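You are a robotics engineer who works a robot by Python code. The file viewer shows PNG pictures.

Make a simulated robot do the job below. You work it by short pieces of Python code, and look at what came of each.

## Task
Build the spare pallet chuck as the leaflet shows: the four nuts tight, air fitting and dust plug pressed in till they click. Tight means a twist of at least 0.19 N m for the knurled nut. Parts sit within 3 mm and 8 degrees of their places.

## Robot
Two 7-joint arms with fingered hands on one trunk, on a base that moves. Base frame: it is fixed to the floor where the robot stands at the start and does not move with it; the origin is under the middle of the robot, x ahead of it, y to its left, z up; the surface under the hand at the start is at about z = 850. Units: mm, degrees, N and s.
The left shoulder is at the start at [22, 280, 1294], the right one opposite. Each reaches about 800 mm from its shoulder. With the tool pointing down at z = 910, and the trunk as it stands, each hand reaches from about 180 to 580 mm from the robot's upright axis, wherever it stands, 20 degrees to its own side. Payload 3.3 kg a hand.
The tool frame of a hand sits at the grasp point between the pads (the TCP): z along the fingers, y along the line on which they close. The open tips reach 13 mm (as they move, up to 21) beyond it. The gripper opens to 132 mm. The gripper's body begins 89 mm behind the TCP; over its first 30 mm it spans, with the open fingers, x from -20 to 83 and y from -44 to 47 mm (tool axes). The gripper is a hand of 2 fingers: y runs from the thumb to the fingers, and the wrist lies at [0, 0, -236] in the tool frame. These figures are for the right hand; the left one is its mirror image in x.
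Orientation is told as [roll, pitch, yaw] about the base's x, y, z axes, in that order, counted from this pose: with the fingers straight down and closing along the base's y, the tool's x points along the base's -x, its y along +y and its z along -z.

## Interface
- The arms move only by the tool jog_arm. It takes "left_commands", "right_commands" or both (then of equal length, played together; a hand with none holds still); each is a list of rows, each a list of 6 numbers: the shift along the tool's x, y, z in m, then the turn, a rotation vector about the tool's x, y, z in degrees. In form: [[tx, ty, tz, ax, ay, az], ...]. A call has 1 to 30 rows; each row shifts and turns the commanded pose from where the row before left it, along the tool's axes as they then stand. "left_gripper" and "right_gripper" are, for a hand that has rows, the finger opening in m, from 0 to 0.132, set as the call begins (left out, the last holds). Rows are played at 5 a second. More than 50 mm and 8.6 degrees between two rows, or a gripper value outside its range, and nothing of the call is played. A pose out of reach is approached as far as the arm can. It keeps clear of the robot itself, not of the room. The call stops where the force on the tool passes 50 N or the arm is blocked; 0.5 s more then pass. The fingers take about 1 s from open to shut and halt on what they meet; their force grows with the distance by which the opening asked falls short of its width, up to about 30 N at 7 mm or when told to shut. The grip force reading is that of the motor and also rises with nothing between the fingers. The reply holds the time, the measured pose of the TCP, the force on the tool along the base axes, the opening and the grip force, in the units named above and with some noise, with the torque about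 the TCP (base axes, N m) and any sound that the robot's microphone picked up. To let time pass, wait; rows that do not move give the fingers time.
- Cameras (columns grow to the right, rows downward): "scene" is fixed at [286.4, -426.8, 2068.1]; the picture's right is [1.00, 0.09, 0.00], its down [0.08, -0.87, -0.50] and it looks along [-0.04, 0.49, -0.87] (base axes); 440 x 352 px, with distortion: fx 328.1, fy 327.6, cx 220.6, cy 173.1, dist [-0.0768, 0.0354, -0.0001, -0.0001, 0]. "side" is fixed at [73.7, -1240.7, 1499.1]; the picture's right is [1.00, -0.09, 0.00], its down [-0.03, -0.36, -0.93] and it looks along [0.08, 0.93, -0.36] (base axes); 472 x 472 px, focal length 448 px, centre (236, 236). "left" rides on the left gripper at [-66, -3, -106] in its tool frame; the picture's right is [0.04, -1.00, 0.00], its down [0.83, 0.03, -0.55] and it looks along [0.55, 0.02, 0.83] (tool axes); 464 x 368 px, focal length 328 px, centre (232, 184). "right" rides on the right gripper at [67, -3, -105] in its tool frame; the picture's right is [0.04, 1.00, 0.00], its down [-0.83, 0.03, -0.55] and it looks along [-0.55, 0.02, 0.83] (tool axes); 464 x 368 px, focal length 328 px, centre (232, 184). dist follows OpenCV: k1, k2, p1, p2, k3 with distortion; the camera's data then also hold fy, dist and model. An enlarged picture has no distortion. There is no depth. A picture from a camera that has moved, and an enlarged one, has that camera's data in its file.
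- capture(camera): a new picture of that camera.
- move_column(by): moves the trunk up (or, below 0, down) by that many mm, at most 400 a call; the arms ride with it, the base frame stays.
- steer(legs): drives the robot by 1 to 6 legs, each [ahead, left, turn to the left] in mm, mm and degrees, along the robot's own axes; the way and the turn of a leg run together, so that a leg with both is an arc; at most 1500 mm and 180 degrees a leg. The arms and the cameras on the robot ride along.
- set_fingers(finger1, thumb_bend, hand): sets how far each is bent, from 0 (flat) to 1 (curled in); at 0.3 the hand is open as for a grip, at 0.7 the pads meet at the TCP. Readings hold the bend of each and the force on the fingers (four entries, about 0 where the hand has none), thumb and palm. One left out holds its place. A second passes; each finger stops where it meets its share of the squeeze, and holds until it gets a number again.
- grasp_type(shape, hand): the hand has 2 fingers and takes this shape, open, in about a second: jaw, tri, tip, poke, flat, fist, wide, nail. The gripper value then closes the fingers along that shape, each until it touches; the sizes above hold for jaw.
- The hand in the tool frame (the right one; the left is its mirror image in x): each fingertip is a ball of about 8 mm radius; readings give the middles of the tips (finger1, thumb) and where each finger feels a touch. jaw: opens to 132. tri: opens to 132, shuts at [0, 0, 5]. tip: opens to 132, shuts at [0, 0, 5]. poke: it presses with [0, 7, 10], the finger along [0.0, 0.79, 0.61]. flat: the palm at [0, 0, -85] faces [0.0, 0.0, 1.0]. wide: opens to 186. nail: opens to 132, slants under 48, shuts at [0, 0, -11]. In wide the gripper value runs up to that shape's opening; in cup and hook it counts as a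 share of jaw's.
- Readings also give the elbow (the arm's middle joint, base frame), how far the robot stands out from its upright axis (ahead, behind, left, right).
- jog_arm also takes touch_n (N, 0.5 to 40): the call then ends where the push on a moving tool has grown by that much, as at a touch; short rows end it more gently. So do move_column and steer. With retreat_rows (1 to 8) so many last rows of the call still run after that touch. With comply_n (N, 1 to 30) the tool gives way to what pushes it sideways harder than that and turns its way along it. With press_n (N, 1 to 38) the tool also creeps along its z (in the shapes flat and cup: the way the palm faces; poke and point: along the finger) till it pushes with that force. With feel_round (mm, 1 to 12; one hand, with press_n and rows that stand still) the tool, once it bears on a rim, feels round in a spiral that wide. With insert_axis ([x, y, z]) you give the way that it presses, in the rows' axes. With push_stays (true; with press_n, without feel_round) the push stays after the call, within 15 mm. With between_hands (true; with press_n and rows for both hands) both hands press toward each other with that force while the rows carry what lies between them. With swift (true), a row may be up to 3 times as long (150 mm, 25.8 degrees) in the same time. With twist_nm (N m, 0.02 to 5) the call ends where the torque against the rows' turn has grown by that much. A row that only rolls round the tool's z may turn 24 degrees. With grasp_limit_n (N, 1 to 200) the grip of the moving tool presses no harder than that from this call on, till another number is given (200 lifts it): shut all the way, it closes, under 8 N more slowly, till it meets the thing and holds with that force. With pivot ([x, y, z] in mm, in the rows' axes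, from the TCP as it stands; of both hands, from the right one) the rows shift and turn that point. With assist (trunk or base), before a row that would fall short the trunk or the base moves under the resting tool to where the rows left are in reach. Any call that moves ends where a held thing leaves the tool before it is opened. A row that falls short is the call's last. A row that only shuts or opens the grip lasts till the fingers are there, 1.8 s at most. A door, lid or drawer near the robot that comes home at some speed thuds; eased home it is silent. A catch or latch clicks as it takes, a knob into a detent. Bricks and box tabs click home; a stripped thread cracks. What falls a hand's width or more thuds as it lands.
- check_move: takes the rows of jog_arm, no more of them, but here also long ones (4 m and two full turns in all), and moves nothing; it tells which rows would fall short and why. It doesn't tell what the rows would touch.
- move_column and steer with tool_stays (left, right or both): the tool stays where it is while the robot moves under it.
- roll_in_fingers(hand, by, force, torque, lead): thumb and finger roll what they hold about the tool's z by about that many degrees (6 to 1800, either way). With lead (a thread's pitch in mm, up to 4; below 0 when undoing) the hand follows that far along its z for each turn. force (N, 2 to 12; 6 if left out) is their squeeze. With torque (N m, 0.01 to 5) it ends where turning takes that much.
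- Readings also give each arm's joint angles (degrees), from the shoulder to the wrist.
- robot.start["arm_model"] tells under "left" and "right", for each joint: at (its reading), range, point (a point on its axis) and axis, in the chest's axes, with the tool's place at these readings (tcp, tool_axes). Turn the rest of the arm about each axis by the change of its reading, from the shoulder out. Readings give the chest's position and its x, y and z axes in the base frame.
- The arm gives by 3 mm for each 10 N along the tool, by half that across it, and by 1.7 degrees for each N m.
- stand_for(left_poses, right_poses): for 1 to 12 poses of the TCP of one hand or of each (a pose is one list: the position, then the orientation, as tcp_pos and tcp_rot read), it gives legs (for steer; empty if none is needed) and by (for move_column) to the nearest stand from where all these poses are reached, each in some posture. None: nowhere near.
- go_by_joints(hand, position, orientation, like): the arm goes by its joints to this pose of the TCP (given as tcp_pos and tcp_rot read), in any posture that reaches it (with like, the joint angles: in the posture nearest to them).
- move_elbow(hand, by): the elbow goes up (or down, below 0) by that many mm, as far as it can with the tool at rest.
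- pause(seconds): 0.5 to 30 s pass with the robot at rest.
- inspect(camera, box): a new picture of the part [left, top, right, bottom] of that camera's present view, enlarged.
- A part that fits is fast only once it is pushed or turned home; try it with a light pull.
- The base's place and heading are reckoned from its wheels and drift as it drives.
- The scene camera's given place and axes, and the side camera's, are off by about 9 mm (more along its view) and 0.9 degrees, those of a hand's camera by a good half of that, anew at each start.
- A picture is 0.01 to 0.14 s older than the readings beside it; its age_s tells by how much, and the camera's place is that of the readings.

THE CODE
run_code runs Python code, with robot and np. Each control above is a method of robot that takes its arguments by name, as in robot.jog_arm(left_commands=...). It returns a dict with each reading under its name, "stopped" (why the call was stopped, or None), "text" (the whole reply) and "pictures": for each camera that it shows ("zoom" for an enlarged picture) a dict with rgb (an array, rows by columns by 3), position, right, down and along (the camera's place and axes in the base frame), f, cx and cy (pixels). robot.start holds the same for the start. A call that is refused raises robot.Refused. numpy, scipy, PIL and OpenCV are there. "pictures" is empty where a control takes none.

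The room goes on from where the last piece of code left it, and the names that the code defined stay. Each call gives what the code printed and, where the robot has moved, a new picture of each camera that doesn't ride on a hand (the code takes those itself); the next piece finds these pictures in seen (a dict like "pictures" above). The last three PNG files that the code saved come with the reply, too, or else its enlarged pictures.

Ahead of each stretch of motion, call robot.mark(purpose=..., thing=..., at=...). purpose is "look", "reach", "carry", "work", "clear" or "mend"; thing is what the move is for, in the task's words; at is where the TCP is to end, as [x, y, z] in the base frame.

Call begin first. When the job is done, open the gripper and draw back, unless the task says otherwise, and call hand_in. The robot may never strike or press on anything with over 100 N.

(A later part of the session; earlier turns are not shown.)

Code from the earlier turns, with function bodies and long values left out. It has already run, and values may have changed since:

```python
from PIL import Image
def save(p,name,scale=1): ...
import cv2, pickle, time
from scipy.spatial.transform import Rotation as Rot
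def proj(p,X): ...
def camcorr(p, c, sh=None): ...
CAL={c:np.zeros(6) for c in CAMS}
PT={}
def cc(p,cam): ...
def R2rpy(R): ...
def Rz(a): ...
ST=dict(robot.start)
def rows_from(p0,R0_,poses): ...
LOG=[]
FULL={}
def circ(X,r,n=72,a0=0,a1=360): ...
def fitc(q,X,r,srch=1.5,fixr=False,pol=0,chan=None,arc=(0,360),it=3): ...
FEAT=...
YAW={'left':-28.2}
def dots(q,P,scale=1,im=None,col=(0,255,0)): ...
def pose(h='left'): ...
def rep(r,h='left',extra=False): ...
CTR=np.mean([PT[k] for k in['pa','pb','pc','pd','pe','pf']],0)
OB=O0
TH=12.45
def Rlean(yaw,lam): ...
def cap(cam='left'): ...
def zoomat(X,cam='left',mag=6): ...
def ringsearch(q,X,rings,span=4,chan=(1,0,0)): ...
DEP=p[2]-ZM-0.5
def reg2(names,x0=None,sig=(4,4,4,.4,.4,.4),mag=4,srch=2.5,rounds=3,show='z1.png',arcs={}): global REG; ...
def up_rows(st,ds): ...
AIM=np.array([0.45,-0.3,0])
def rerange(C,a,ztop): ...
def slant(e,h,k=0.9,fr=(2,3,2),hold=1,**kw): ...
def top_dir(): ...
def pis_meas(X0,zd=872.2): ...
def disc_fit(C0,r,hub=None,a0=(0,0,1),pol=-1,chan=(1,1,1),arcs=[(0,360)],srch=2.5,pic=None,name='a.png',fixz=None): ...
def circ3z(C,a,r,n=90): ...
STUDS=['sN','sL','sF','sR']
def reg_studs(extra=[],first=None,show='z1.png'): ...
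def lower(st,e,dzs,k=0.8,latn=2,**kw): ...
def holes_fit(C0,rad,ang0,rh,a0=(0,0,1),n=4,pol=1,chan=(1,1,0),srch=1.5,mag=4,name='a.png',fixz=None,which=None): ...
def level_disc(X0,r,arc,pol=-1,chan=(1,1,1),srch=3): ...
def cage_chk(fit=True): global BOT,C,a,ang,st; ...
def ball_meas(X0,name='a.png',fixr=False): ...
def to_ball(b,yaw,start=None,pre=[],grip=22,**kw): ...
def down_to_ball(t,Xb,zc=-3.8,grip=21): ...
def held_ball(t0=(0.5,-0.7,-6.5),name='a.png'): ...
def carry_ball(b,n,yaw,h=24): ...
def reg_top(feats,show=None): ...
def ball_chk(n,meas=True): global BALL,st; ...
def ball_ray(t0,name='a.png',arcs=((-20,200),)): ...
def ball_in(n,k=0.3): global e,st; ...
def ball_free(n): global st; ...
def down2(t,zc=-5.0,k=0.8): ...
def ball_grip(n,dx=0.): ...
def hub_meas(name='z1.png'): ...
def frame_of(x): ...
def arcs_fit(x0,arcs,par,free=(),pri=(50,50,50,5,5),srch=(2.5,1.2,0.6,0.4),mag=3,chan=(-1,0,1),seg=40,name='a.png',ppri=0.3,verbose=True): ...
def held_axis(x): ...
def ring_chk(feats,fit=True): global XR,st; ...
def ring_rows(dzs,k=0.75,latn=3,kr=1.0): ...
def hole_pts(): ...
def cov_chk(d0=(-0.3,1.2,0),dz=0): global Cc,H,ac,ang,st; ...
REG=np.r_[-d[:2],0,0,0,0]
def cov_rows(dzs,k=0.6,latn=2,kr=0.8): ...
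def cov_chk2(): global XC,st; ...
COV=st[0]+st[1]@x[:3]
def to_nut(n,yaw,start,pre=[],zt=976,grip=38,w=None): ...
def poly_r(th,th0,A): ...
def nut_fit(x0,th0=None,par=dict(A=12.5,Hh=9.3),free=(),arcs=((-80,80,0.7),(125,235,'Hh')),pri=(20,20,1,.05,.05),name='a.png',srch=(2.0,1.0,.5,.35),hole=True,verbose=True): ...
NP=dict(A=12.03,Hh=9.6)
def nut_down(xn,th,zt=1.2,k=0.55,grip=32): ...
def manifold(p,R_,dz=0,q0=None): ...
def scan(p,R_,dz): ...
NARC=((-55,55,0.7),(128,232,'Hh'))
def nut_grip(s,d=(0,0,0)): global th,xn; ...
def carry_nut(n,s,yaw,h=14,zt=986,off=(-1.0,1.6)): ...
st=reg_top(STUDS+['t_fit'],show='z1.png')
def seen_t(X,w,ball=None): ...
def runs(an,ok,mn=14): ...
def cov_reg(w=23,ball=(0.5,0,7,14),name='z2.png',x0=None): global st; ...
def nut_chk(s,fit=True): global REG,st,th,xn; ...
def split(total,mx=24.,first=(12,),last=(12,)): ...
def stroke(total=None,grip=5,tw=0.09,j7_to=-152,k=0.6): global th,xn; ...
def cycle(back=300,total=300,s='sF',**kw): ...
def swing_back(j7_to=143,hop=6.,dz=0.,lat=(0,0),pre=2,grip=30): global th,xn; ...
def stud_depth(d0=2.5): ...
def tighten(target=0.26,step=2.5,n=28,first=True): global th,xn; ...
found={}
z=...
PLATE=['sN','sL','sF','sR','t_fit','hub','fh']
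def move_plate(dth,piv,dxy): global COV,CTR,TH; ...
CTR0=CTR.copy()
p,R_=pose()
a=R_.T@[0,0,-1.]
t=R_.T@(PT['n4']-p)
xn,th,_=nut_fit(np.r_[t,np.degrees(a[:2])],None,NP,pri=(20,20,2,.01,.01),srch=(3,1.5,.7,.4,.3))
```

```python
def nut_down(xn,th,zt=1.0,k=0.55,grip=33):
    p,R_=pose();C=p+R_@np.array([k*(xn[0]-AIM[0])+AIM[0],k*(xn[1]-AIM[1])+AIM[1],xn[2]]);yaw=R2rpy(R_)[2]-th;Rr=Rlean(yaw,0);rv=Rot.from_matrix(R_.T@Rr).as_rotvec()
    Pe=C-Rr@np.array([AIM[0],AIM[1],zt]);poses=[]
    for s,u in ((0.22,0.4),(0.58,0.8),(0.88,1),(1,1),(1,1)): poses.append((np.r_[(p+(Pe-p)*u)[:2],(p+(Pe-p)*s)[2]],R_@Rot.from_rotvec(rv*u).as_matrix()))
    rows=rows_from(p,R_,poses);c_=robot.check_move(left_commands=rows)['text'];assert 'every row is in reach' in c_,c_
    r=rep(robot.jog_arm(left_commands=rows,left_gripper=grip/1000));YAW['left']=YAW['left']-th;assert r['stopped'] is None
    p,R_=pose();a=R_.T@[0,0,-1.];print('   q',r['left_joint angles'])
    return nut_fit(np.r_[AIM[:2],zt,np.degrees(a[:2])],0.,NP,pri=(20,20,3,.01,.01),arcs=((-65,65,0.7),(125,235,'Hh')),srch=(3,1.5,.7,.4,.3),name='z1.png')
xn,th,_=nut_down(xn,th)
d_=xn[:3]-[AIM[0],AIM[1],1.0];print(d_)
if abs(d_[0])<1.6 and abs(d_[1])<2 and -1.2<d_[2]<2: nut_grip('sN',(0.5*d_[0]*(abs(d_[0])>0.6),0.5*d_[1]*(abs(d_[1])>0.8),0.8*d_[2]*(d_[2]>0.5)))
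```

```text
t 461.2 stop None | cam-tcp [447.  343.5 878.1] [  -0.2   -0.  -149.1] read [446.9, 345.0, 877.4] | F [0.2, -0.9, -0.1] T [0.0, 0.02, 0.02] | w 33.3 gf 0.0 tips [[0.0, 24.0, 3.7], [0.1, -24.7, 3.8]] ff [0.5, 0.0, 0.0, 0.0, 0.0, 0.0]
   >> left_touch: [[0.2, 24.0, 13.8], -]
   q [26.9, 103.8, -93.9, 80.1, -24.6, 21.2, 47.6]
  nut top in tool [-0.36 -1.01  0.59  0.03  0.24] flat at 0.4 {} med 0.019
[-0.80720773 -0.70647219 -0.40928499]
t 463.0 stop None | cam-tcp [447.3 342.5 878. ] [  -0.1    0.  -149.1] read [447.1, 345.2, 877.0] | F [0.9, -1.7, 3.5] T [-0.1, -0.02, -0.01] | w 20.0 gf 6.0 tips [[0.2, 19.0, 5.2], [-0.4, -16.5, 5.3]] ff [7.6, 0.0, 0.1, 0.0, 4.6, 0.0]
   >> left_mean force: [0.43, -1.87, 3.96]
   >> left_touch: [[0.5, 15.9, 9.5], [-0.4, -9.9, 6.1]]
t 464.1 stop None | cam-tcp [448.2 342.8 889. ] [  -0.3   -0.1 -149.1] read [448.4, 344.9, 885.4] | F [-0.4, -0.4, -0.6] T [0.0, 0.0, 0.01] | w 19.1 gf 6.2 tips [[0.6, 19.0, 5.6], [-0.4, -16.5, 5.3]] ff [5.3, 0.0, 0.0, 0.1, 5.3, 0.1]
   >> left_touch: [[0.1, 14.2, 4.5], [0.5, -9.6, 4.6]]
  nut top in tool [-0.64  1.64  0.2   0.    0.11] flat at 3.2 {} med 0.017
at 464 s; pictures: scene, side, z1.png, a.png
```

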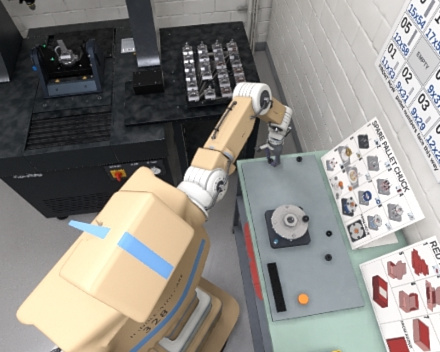

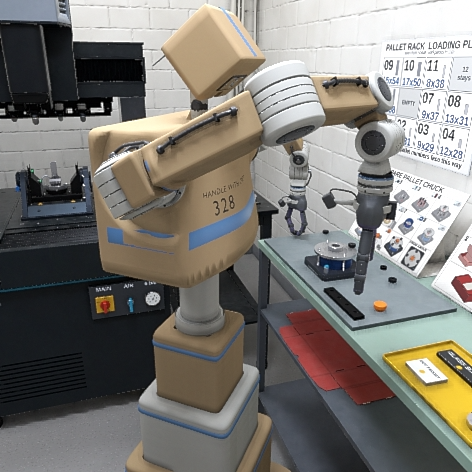

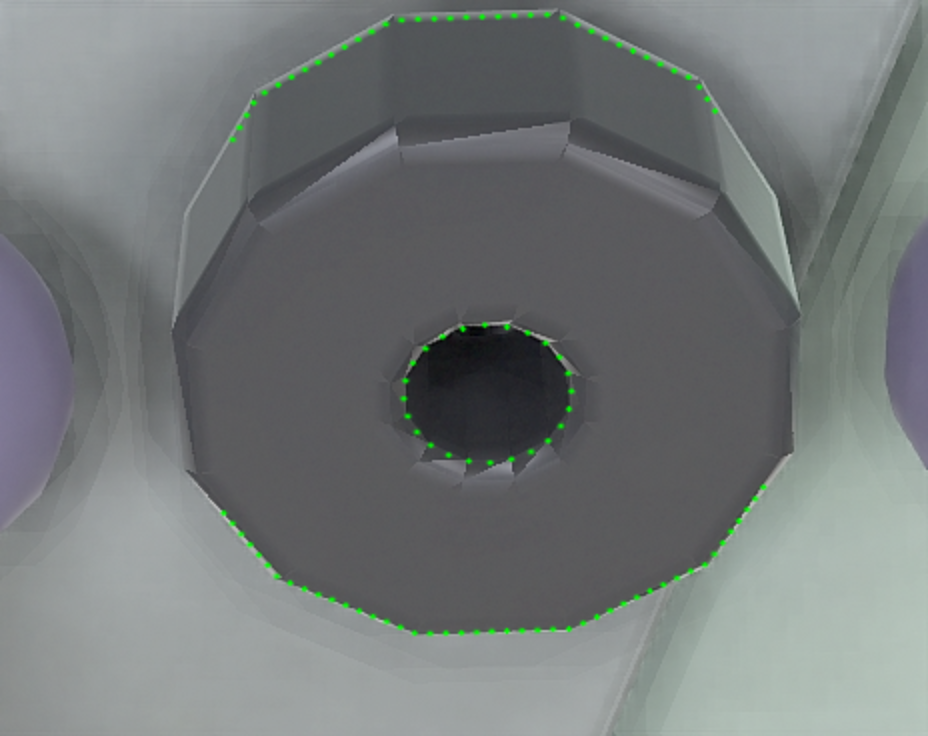

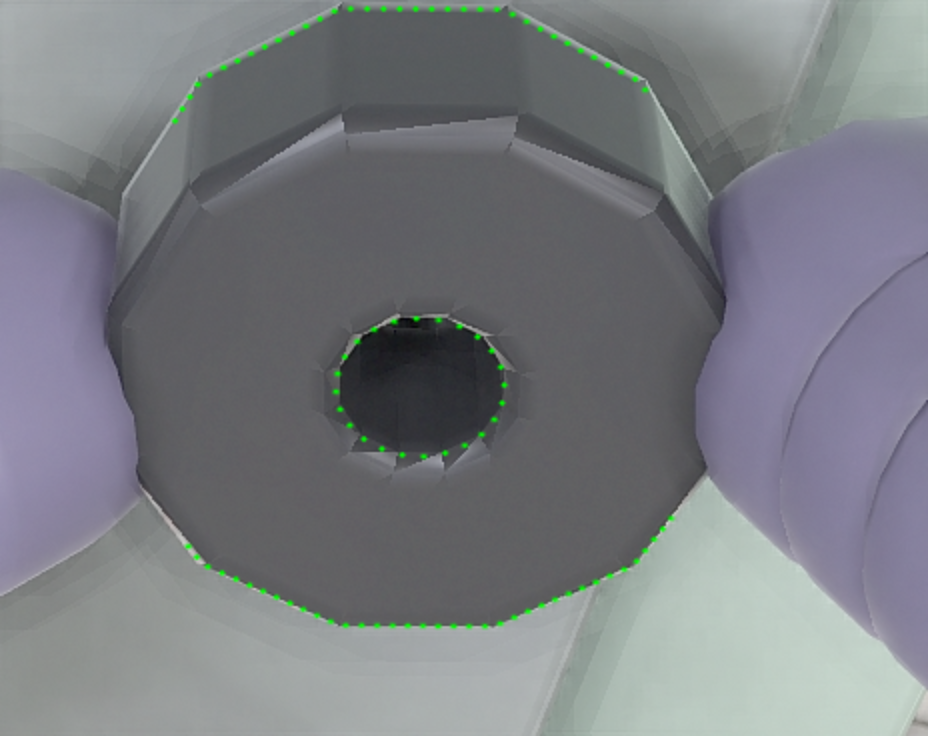

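```python
r=carry_nut('n4','sN',252,off=(0,0))
save(FULL['left'],'z3.png',2)
xn,th,_=nut_fit(xn,th,NP,pri=(1,1,1,1,1),arcs=NARC,srch=(1,.5,.35,.3))
_cr=cov_reg
def cov_reg(w=23,ball=(0.5,0,7,14),name='z2.png',x0=np.array([0,0,0.4])): return _cr(w,ball,name,x0)
e=nut_chk('sN',False)
def foot_pic(s,name='a.png'):
    z=zoomat(PT[s]-[0,0,11],'left',6);q=camcorr(z,CAL['left'],np.r_[st[0]-pose()[0],0,0,0])
    Image.fromarray(cv2.resize(dots(q,np.vstack([circ(PT[s]-[0,0,11.9],3,36),circ(PT[s]-[0,0,6],3,36)])),None,fx=2,fy=2)).save(name)
foot_pic('sN')
```

```text
t 467.5 stop None | cam-tcp [456.1  37.4 975. ] [  -0.     0.  -107.8] read [455.7, 39.3, 972.3] | F [-0.6, 0.8, -0.5] T [-0.02, -0.02, 0.03] | w 20.3 gf 6.5 tips [[0.2, 20.1, 6.1], [-0.3, -15.5, 3.3]] ff [5.6, 0.1, 0.1, 0.1, 5.6, 0.0]
   >> left_touch: [[0.1, 14.6, 5.7], [0.0, -9.1, 4.0]]
   rows 14 clear (12.6, 'sN', 12) err [ 0.3 -0.   0.6] q [-21.5, 100.7, 7.5, 137.8, -72.8, -4.1, 149.3]
  nut top in tool [-0.81  2.08 -0.1   0.16  0.03] flat at 4.1 {} med 0.027
  fit [26.32 50.84 38.54  0.59  0.03] {} med 0.093 n 103
  arcs [('R', np.float64(-72.0), np.float64(3.0)), ('R', np.float64(63.0), np.float64(84.0)), ('rh', np.float64(87.0), np.float64(129.0)), ('rb', np.float64(-180.0), np.float64(-165.0)), ('rb', np.float64(129.0), np.float64(180.0))] corr [ 1.38  0.35 -2.12]
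  nut bottom - stud top (by cover) [ 2.03  0.07 12.81]
  reg ['sL', 'sR'] [-0.01 -0.32 -1.29  0.01  0.   -0.07] rms 0.70
  by studs [ 0.71 -0.61 13.66]
at 467 s; pictures: scene, side, z2.png, z1.png, a.png
```

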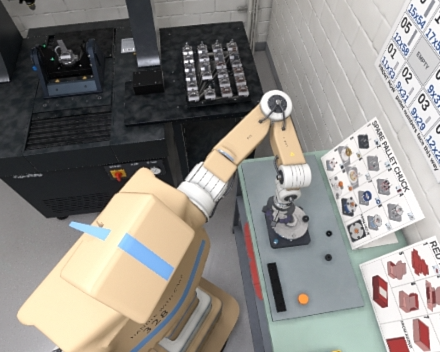

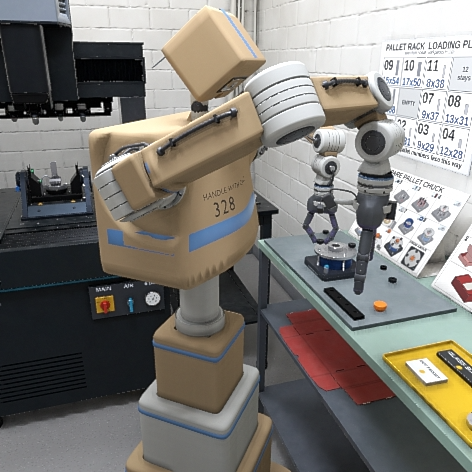

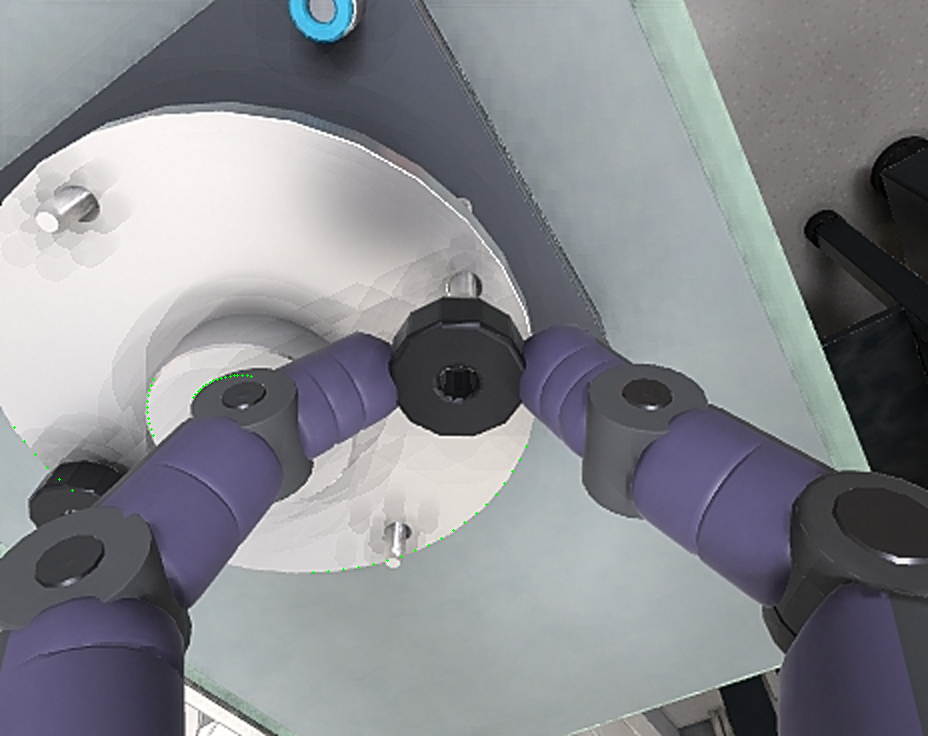

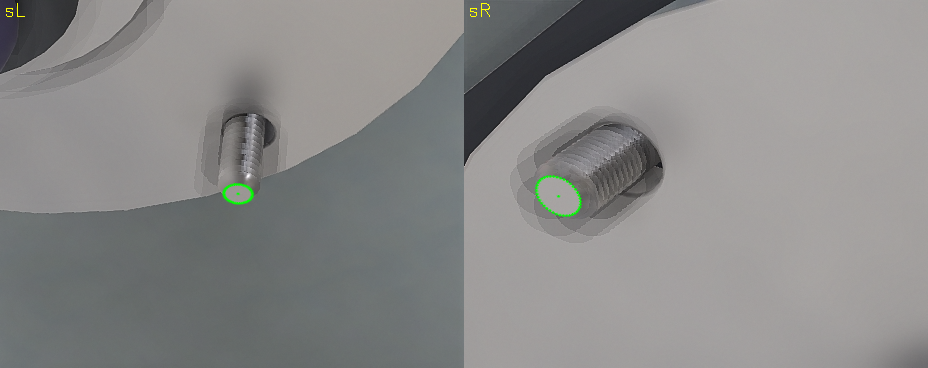

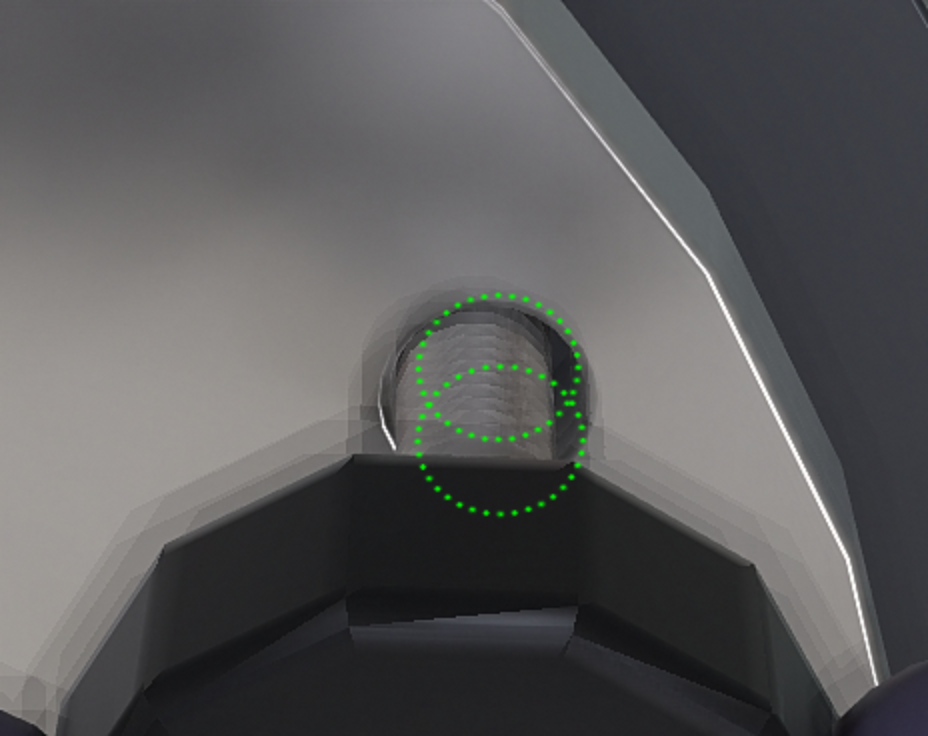

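```python
def stud_chk(s,fit=True,x0=None,foot=True,extra=()):
    global xn,th,st
    if fit: xn,th,_=nut_fit(xn,th,NP,pri=(1,1,1,1,1),arcs=NARC,srch=(1,.5,.35,.3),name='z3.png')
    p,R_=pose();fs=[k for k in STUDS+['t_fit'] if k!=s and seen_t(R_.T@(PT[k]-p),23,np.array([[0.5,0,7,14]]))]+list(extra)
    if x0 is None:
        best=None
        for n in fs:
            z=zoomat(PT[n],'left',3)
            if z is None: continue
            f=FEAT[n];X,sc=ringsearch(cc(z,'left'),PT[n],((f['r'],f.get('pol',0)),),4.5,np.array(f.get('chan',(1,1,1)),float)/max(1,np.sum(f.get('chan',(1,1,1)))))
            if best is None or sc>best[0]: best=(sc,np.r_[(PT[n]-X)[:2],0,0,0,0])
        x0=best[1]
    st=reg2(fs,x0=x0,sig=(4,4,1.0,.08,.08,.3),srch=1.2,show='z1.png')
    e=st[0]+st[1]@(xn[:3]+held_axis(xn)*14)-PT[s];print('  nut bottom - stud top',e.round(2),'tool',(st[1].T@e).round(2),'tilt',np.degrees((st[1]@held_axis(xn))[:2]).round(1))
    if foot:
        z=zoomat(PT[s]-[0,0,11],'left',6);q=camcorr(z,CAL['left'],REG)
        Image.fromarray(cv2.resize(dots(q,np.vstack([circ(PT[s]-[0,0,11.9],3,36),circ(PT[s]-[0,0,6],3,36)])),None,fx=2,fy=2)).save('a.png')
    return e
e=stud_chk('sN',False,x0=np.array([0,-0.3,-1.3,0,0,0.]),extra=('t_fit',))
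```

```text
reg ['sL', 'sR', 't_fit'] [ 0.01  0.05 -1.4   0.03 -0.   -0.23] rms 1.05
  nut bottom - stud top [ 0.9  -0.27 13.56] tool [  0.04   0.93 -13.56] tilt [0.1 0.2]
at 467 s; pictures: z1.png, a.png
```

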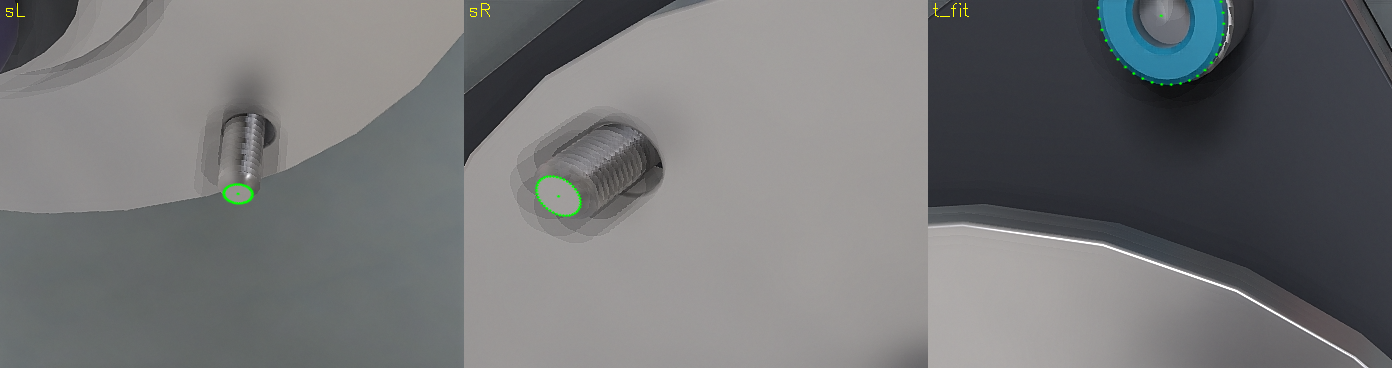

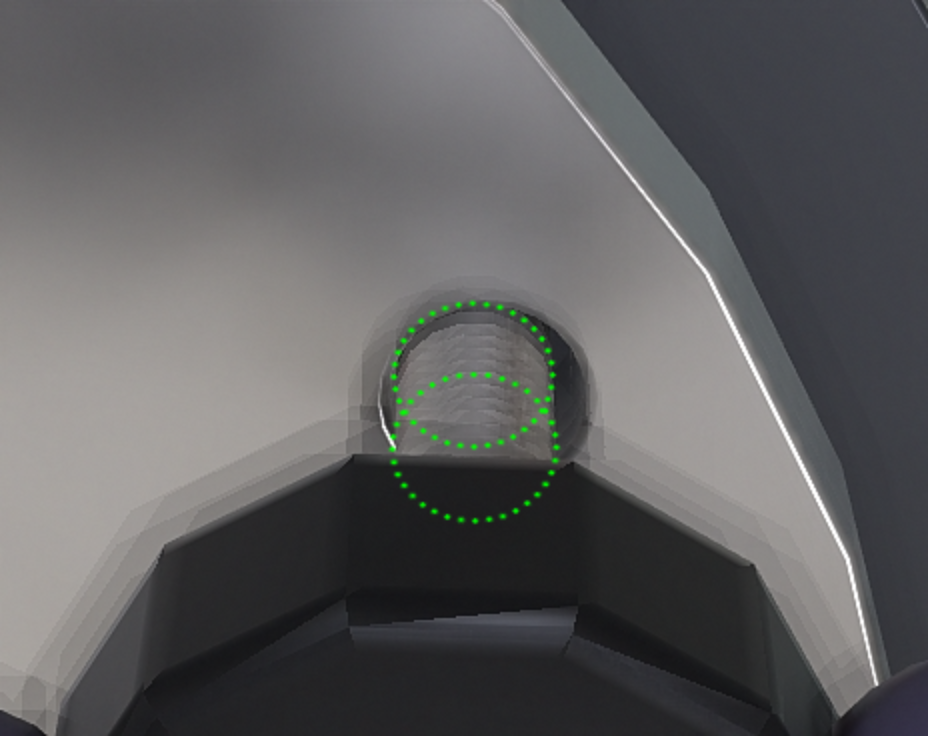

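```python
print(robot.check_move(left_commands=[[0,0,0.009,0,0,0]]*3+[[0,0,0,0,0,24.]]*13)['text'])
r=slant(e,2.5,0.4,fr=(2,3,2))
print(r['left_joint angles'])
e=stud_chk('sN',x0=REG*[1,1,1,0,0,1],extra=('t_fit',))
```

```text
every row is in reach
left fingertips at the last pose, as now bent (base frame): [[472.0, 49.0, 940.0], [442.0, 32.0, 941.0]]
t 468.3 stop None | cam-tcp [454.6  36.1 962.8] [  -0.1    0.  -107.8] read [454.1, 39.2, 961.0] | F [-0.7, -0.3, -0.5] T [-0.03, -0.02, 0.02] | w 20.3 gf 5.8 tips [[0.2, 20.1, 6.1], [-0.3, -15.5, 3.3]] ff [5.6, 0.0, 0.0, 0.0, 5.6, 0.1]
   >> left_touch: [[0.3, 13.3, 5.7], [0.1, -8.5, 3.8]]
[-26.4, 101.5, 8.3, 136.9, -69.6, -6.5, 148.7]
  nut top in tool [-0.74  2.12 -0.02  0.21 -0.23] flat at 4.2 {} med 0.021
  reg ['sL', 'sR', 't_fit'] [ 0.55  0.7  -0.59  0.04 -0.   -0.24] rms 1.05
  nut bottom - stud top [-0.01 -0.81  2.07] tool [-0.77  0.24 -2.07] tilt [-0.3  0.3]
at 468 s; pictures: scene, side, z3.png, z1.png, a.png
```

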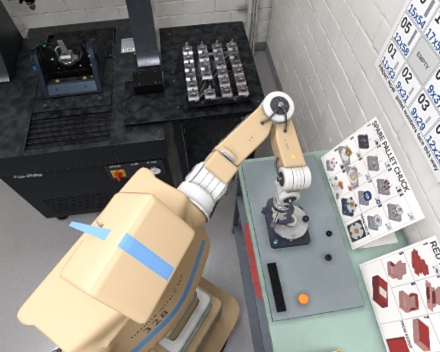

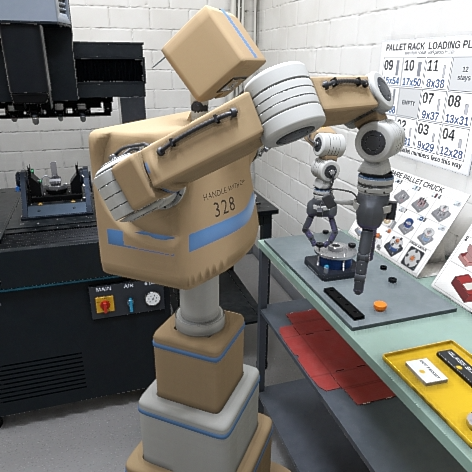

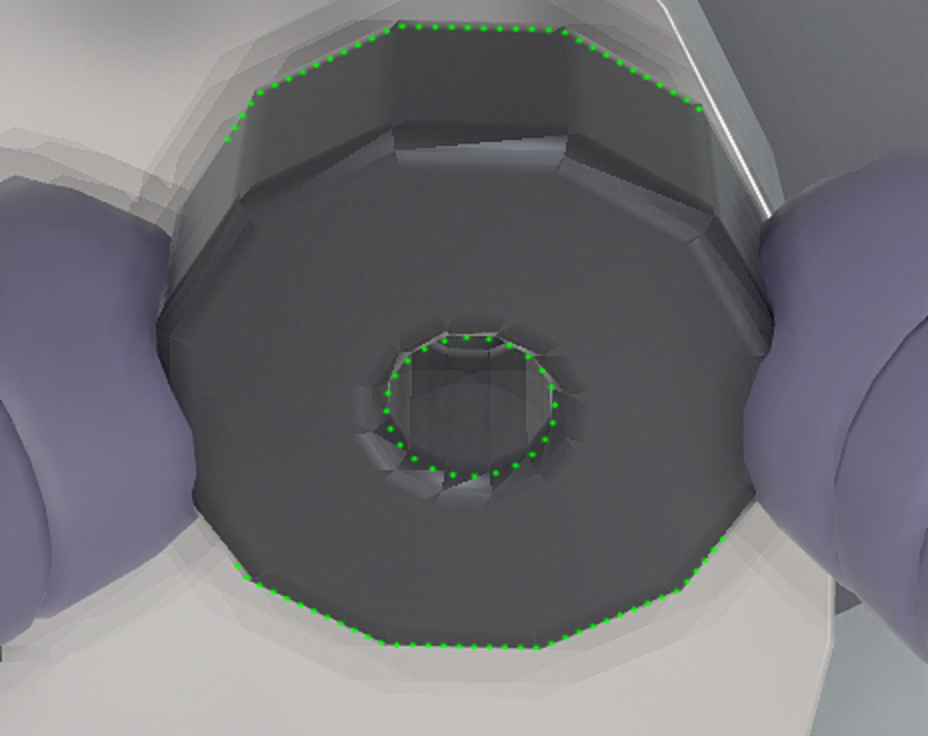

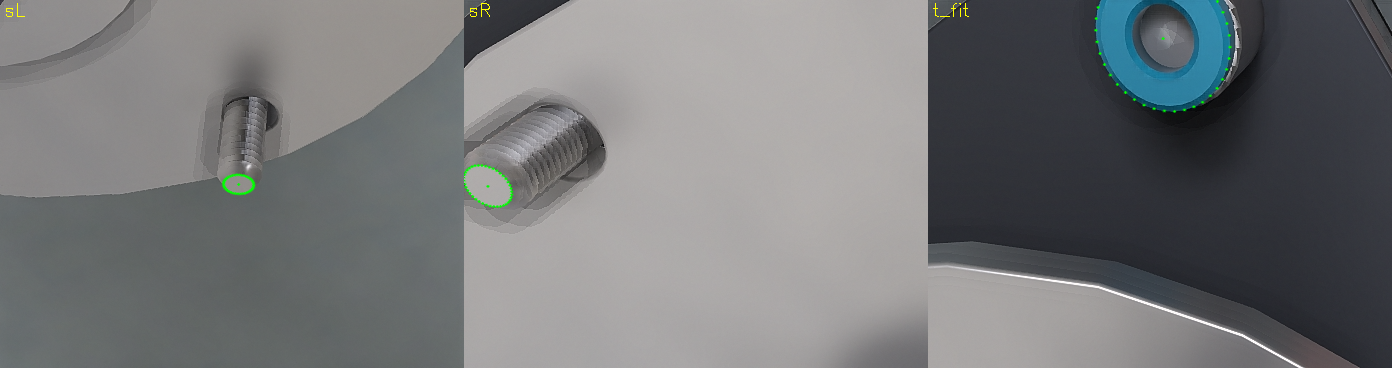

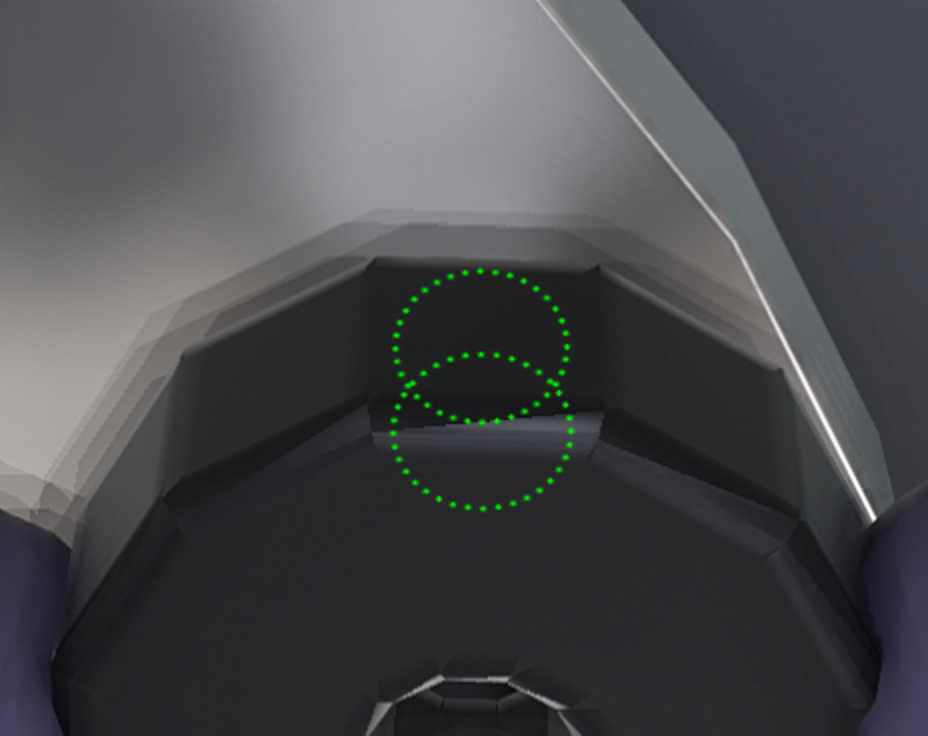

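```python
def nut_on(s,k=0.5):
    global e
    h=e[2];r=lower(st,e,[h*0.55,h*0.45,1.2,1.5,1.7,1.6,1.2,0.9,0.7,0.6,0.5,0],k=k,latn=2,touch_n=2.5)
    e=stud_chk(s,x0=REG*[1,1,1,0,0,1],foot=False,extra=('t_fit',) if s=='sN' else ());Image.open('z3.png').save('a.png');return r
r=nut_on('sN')
```

```text
t 470.8 stop stopped in row 10 (left hand): the force on the tool changed by as much as was asked; the commanded pose now lies on the row's line, as far along as the tool got | cam-tcp [453.   38.3 953.5] [  -0.1    0.  -107.7] read [454.1, 40.2, 949.6] | F [0.5, 1.0, -2.0] T [-0.04, -0.01, 0.01] | w 20.4 gf 6.3 tips [[0.2, 20.1, 6.1], [-0.3, -15.5, 3.3]] ff [5.8, 0.1, 0.1, 0.1, 4.6, 0.0]
   >> left_touch: [[-0.2, 13.8, 4.5], [0.4, -9.7, 4.4]]
   >> stopped in row 10 (left hand): the force on the tool changed by as much as was asked; the commanded pose now lies on the row's line, as far along as the tool got
  nut top in tool [-0.26  2.34  0.75  0.07 -0.15] flat at 3.9 {} med 0.017
  reg ['t_fit'] [ 1.78 -0.16  0.02 -0.   -0.   -0.  ] rms 0.16
  nut bottom - stud top [-0.3   0.91 -7.38] tool [ 0.77 -0.55  7.38] tilt [-0.2  0.2]
at 471 s; pictures: scene, side, z3.png, z1.png, a.png
```

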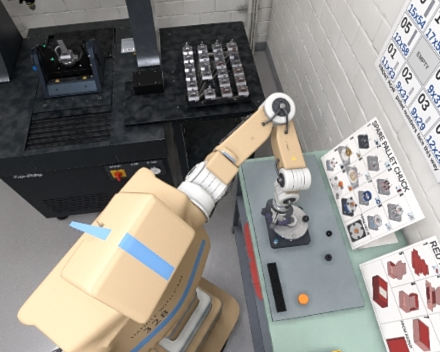

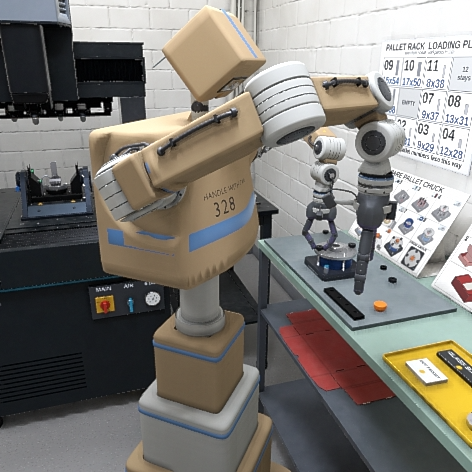

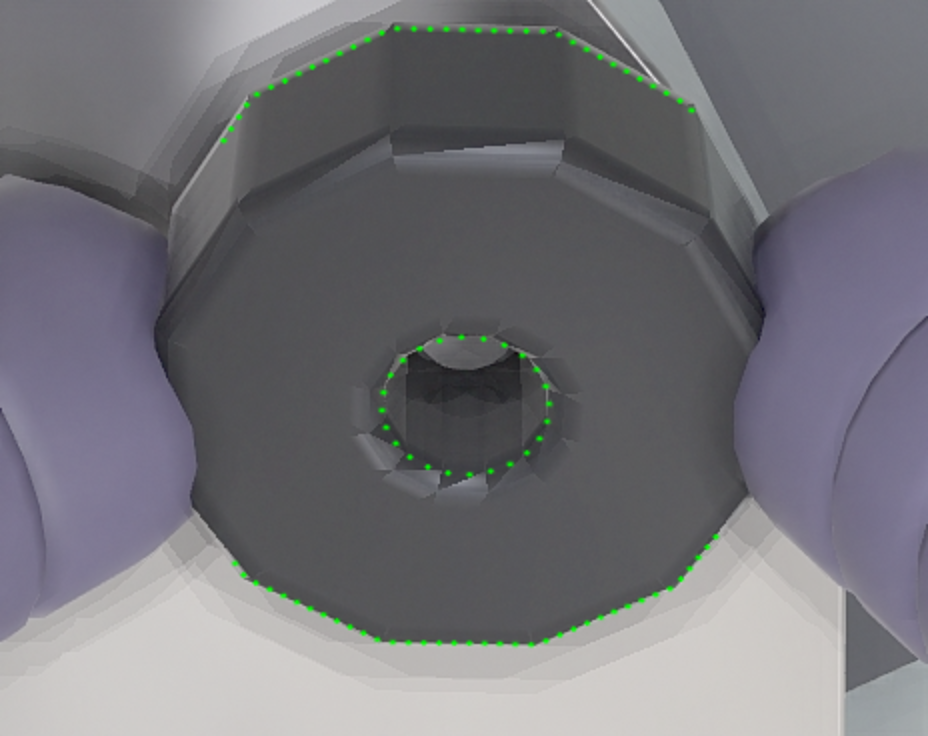

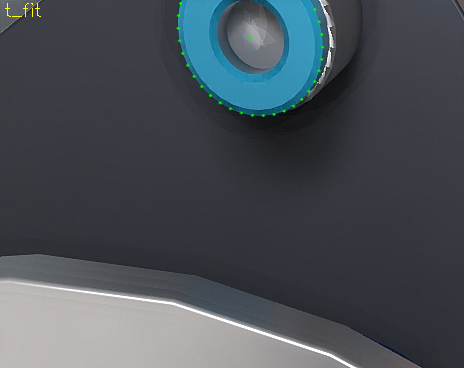

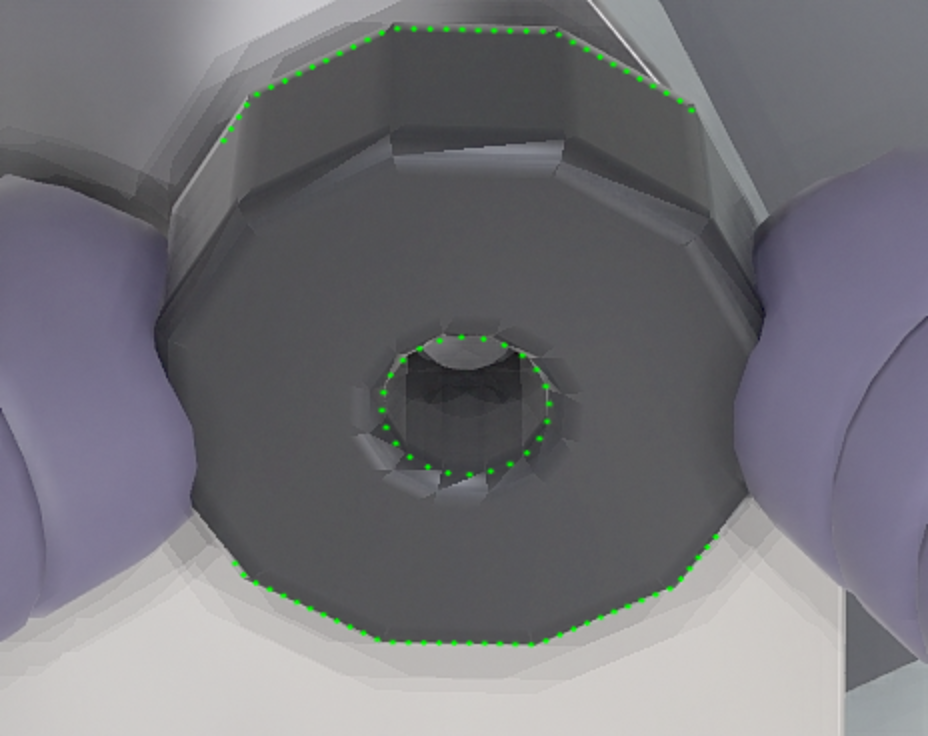

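```python
robot.mark(purpose='work',thing='knurled nut',at=[float(PT['sN'][0]),float(PT['sN'][1]),949.5])
def depth():
    try: return stud_depth(DEP[0])
    except Exception as ex: print(ex)
DEP=[6.0];depth()
TOT=0
r=stroke(310,k=0.7);TOT+=310;DEP=[5.4];depth()
```

```text
stud top below nut top 6.27 (e 0.012)
t 471.7 stop None | cam-tcp [456.   37.2 953.1] [  -0.1    0.1 -107.7] read [455.3, 39.6, 950.9] | F [-1.2, 1.9, -1.5] T [-0.01, 0.01, 0.0] | w 19.7 gf 4.8 tips [[0.2, 20.1, 6.1], [-0.1, -15.8, 4.5]] ff [3.6, 0.1, 0.0, 0.0, 5.9, 0.1]
   >> left_touch: [[0.0, 14.6, 5.5], [0.3, -9.4, 3.6]]
t 475.2 stop None | cam-tcp [456.8  36.4 953.7] [ -0.2   0.  -58. ] read [455.7, 37.9, 950.5] | F [-2.6, -1.3, -0.1] T [0.0, 0.01, -0.03] | w 19.5 gf 5.0 tips [[0.1, 19.1, 4.0], [-0.3, -17.2, 5.3]] ff [2.6, 0.0, 0.1, 0.0, 5.8, 0.0]
   >> left_touch: [[-0.7, 12.9, 6.1], [1.3, -10.9, 5.5]]
   turned 310 of 310 q [-28.4, 105.4, 4.3, 135.6, -62.4, -7.8, -162.7]
  nut top in tool [ 0.45  0.48  1.95 -0.01  0.18] flat at -0.3 {} med 0.016
  stud top below nut top 5.44 (e 0.017)
at 475 s; pictures: scene, side, a.png
```

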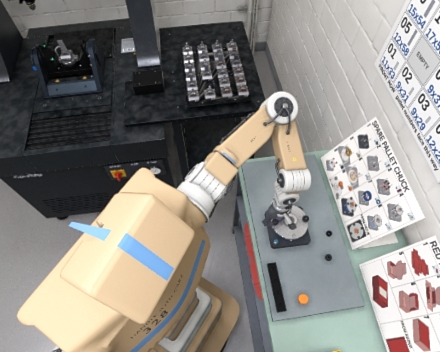

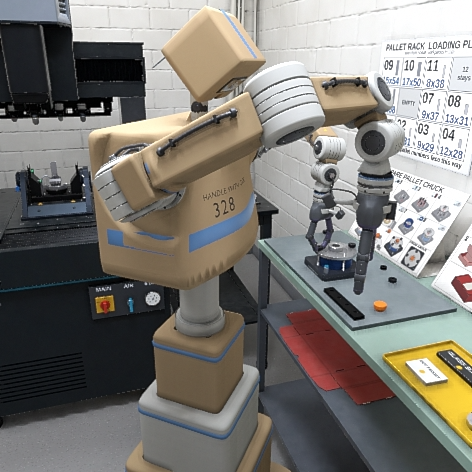

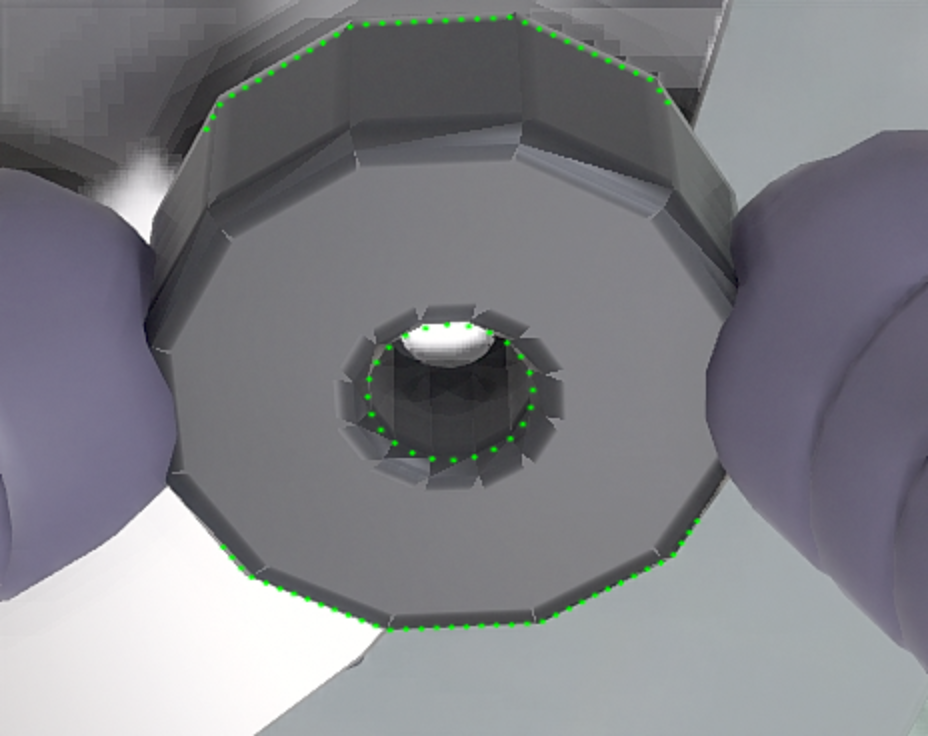

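```python
import io,contextlib
def rundown(n,back=300,tot=300,stop_at=2.25):
    global TOT
    for i in range(n):
        buf=io.StringIO()
        with contextlib.redirect_stdout(buf):
            j7=ST['left_joint angles'][6];y0=YAW['left']
            r=swing_back(j7_to=j7+back,dz=float(np.clip(xn[2]-1.5,-1,1.3))*0.7,pre=2);x1=xn.copy();F1=r['left_contact_force']
            r=stroke(tot if tot else YAW['left']-y0);d_=stud_depth(max(2.0,DEP[0]-0.83));DEP[0]=d_
        print('t',r['t'],'stop',r['stopped'],'open',x1[:3].round(1),'end',xn[:3].round(1),'th %.1f'%th,'F',r['left_contact_force'],'Tz',r['left_ft_torque'][2],'yaw %.0f'%YAW['left'],'j7',r['left_joint angles'][6],'depth %.2f'%d_,[l for l in buf.getvalue().split('\n') if '>>' in l and 'touch' not in l and 'mean' not in l])
        if r['stopped'] or d_<stop_at: break
    return r
DEP=[5.44];r=rundown(4,tot=None)
cap('side');z=zoomat(np.r_[CTR0[:2],925],'side',6);save(z,'z2.png',2)
```

```text
t 484.1 stop None open [0.5 1.2 1.8] end [ 1.5 -0.   1.3] th 7.0 F [-2.7, 0.3, -0.6] Tz 0.02 yaw -58 j7 -161.8 depth 4.72 []
t 493.1 stop None open [ 0.9 -0.6  1.2] end [ 0.7 -0.6  1.6] th 7.6 F [-1.4, -0.6, 0.4] Tz 0.0 yaw -59 j7 -162.4 depth 3.91 []
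t 502.4 stop None open [ 1.6 -0.5  2.1] end [ 0.7 -0.7  1.6] th 8.7 F [-1.8, -1.6, 0.9] Tz 0.02 yaw -59 j7 -162.9 depth 3.27 []
t 512.1 stop None open [ 0.8 -0.7  2. ] end [ 0.8 -1.1  1.9] th 1.4 F [-0.7, 1.0, -0.1] Tz 0.01 yaw -59 j7 -162.6 depth 2.40 []
at 512 s; pictures: scene, side, z1.png, a.png, z2.png
```

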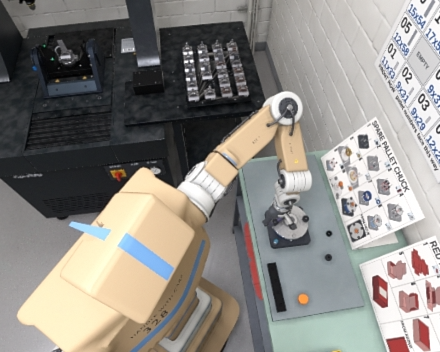

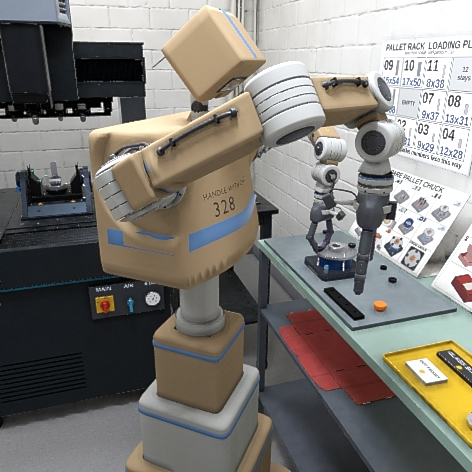

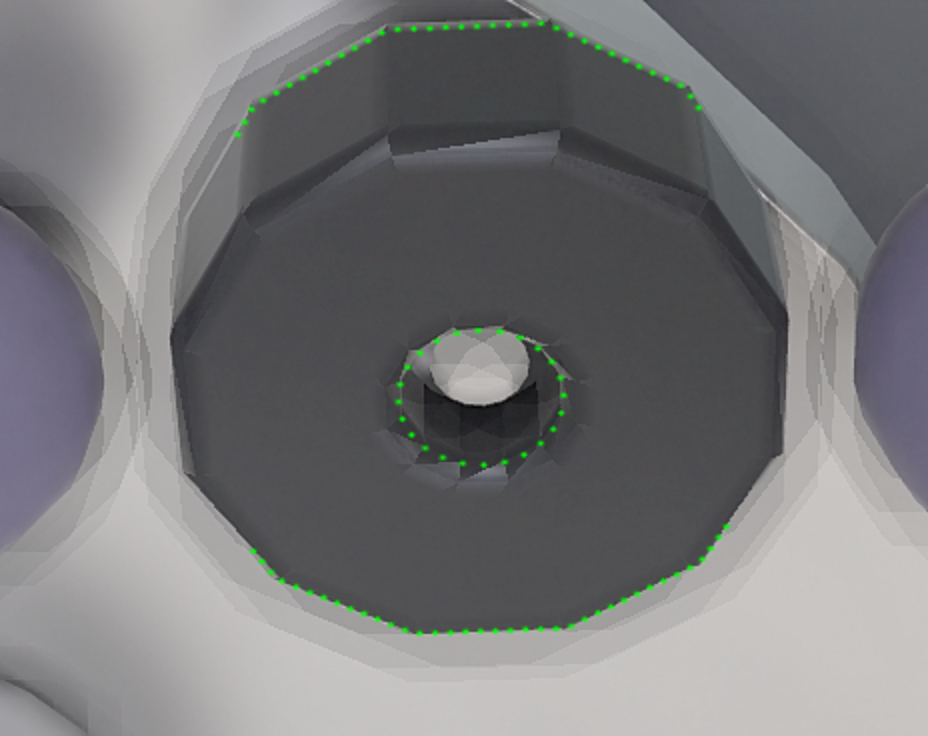

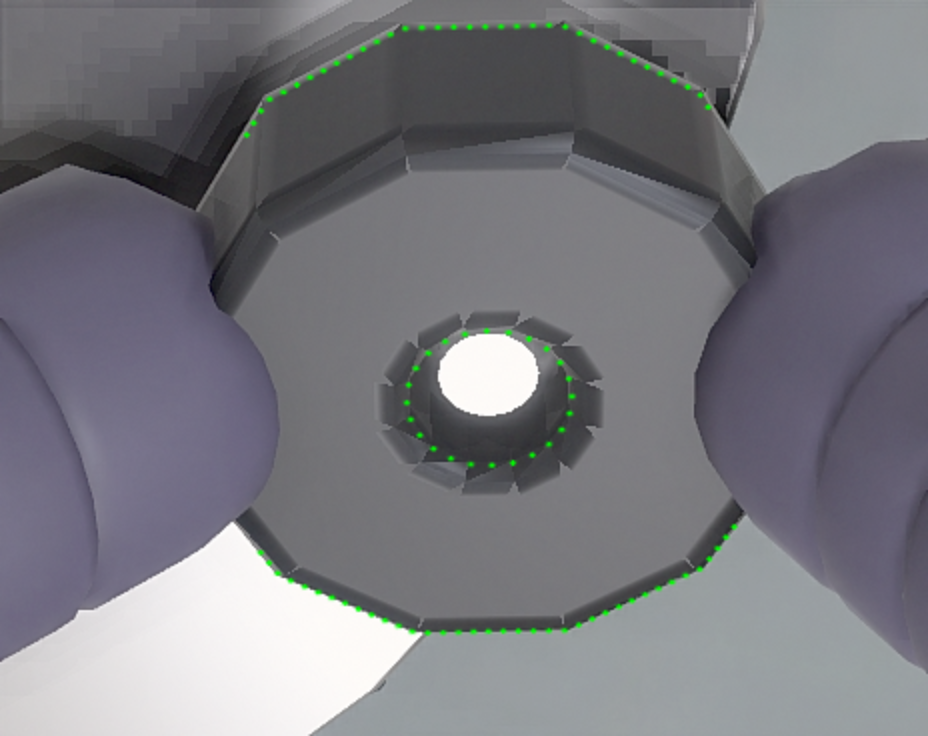

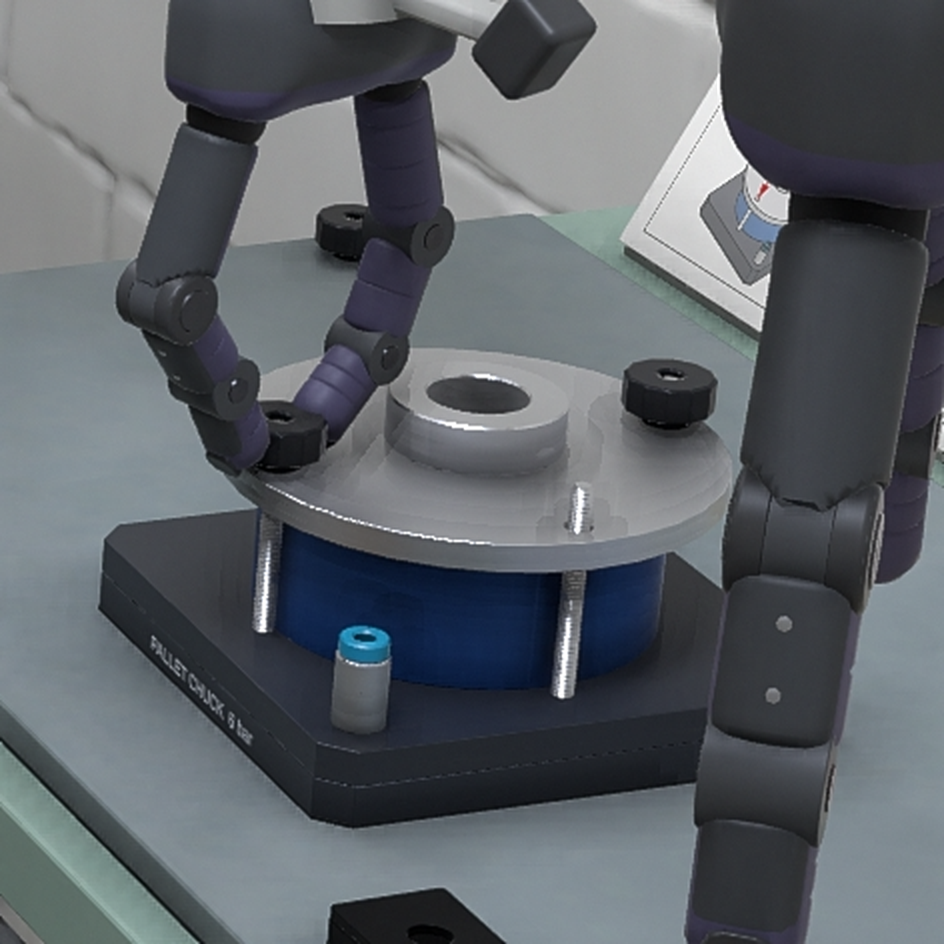

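```python
print('\n'.join(l for l in LOG[-1].split('\n') if l.startswith('left')))
def ring_side(name='z2.png'):
    cap('side');z=zoomat(np.r_[CTR0[:2],905],'side',6);q=cc(z,'side');rgb=np.asarray(z['rgb']).astype(float);m=rgb[...,2]-rgb[...,0]
    Image.fromarray(cv2.resize(np.clip((rgb/255)**0.6*255,0,255).astype('uint8'),None,fx=2,fy=2,interpolation=cv2.INTER_CUBIC)).save(name);return z,q,m
z,q,m=ring_side()
for C in (CTR,):
    P=circ(np.r_[C[:2],886.3],54.3,180);I=cv2.imread('z2.png')
    for u,v in proj(q,P)*2: cv2.circle(I,(int(u),int(v)),1,(0,255,0),-1)
    for s in STUDS:
        for u,v in proj(q,circ(np.r_[PT[s][:2],886.3],3,20))*2: cv2.circle(I,(int(u),int(v)),1,(0,255,255),-1)
    cv2.imwrite('a.png',I)
save(FULL['left'],'z1.png',2)
```

```text
left_tcp_pos: [458.0, 38.1, 948.8]
left_tcp_rot: [0.0, 0.2, -58.2]
left_contact_force: [-0.7, 1.0, -0.1]
left_ft_torque: [0.01, -0.06, 0.01]
left_gripper_width: 19.0
left_gripper_force: 5.1
left_shape: tip
left_bend: [0.66, 0.64]
left_finger forces: [3.2, 0.0, 0.1, 0.0, 3.4, 0.0]
left_fingertips: [[-0.4, 15.2, 5.3], [0.0, -17.7, 3.6]]
left_touch: [[0.1, 11.1, 4.9], [0.2, -12.6, 4.5]]
left_joint angles: [-30.1, 110.4, 0.7, 135.0, -55.5, -8.2, -162.6]
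left_elbow: [412.6, 193.0, 1373.0]
left joints allow a turn about the tool's z of: [10.0, -330.0]
at 512 s; pictures: z2.png, a.png, z1.png
```

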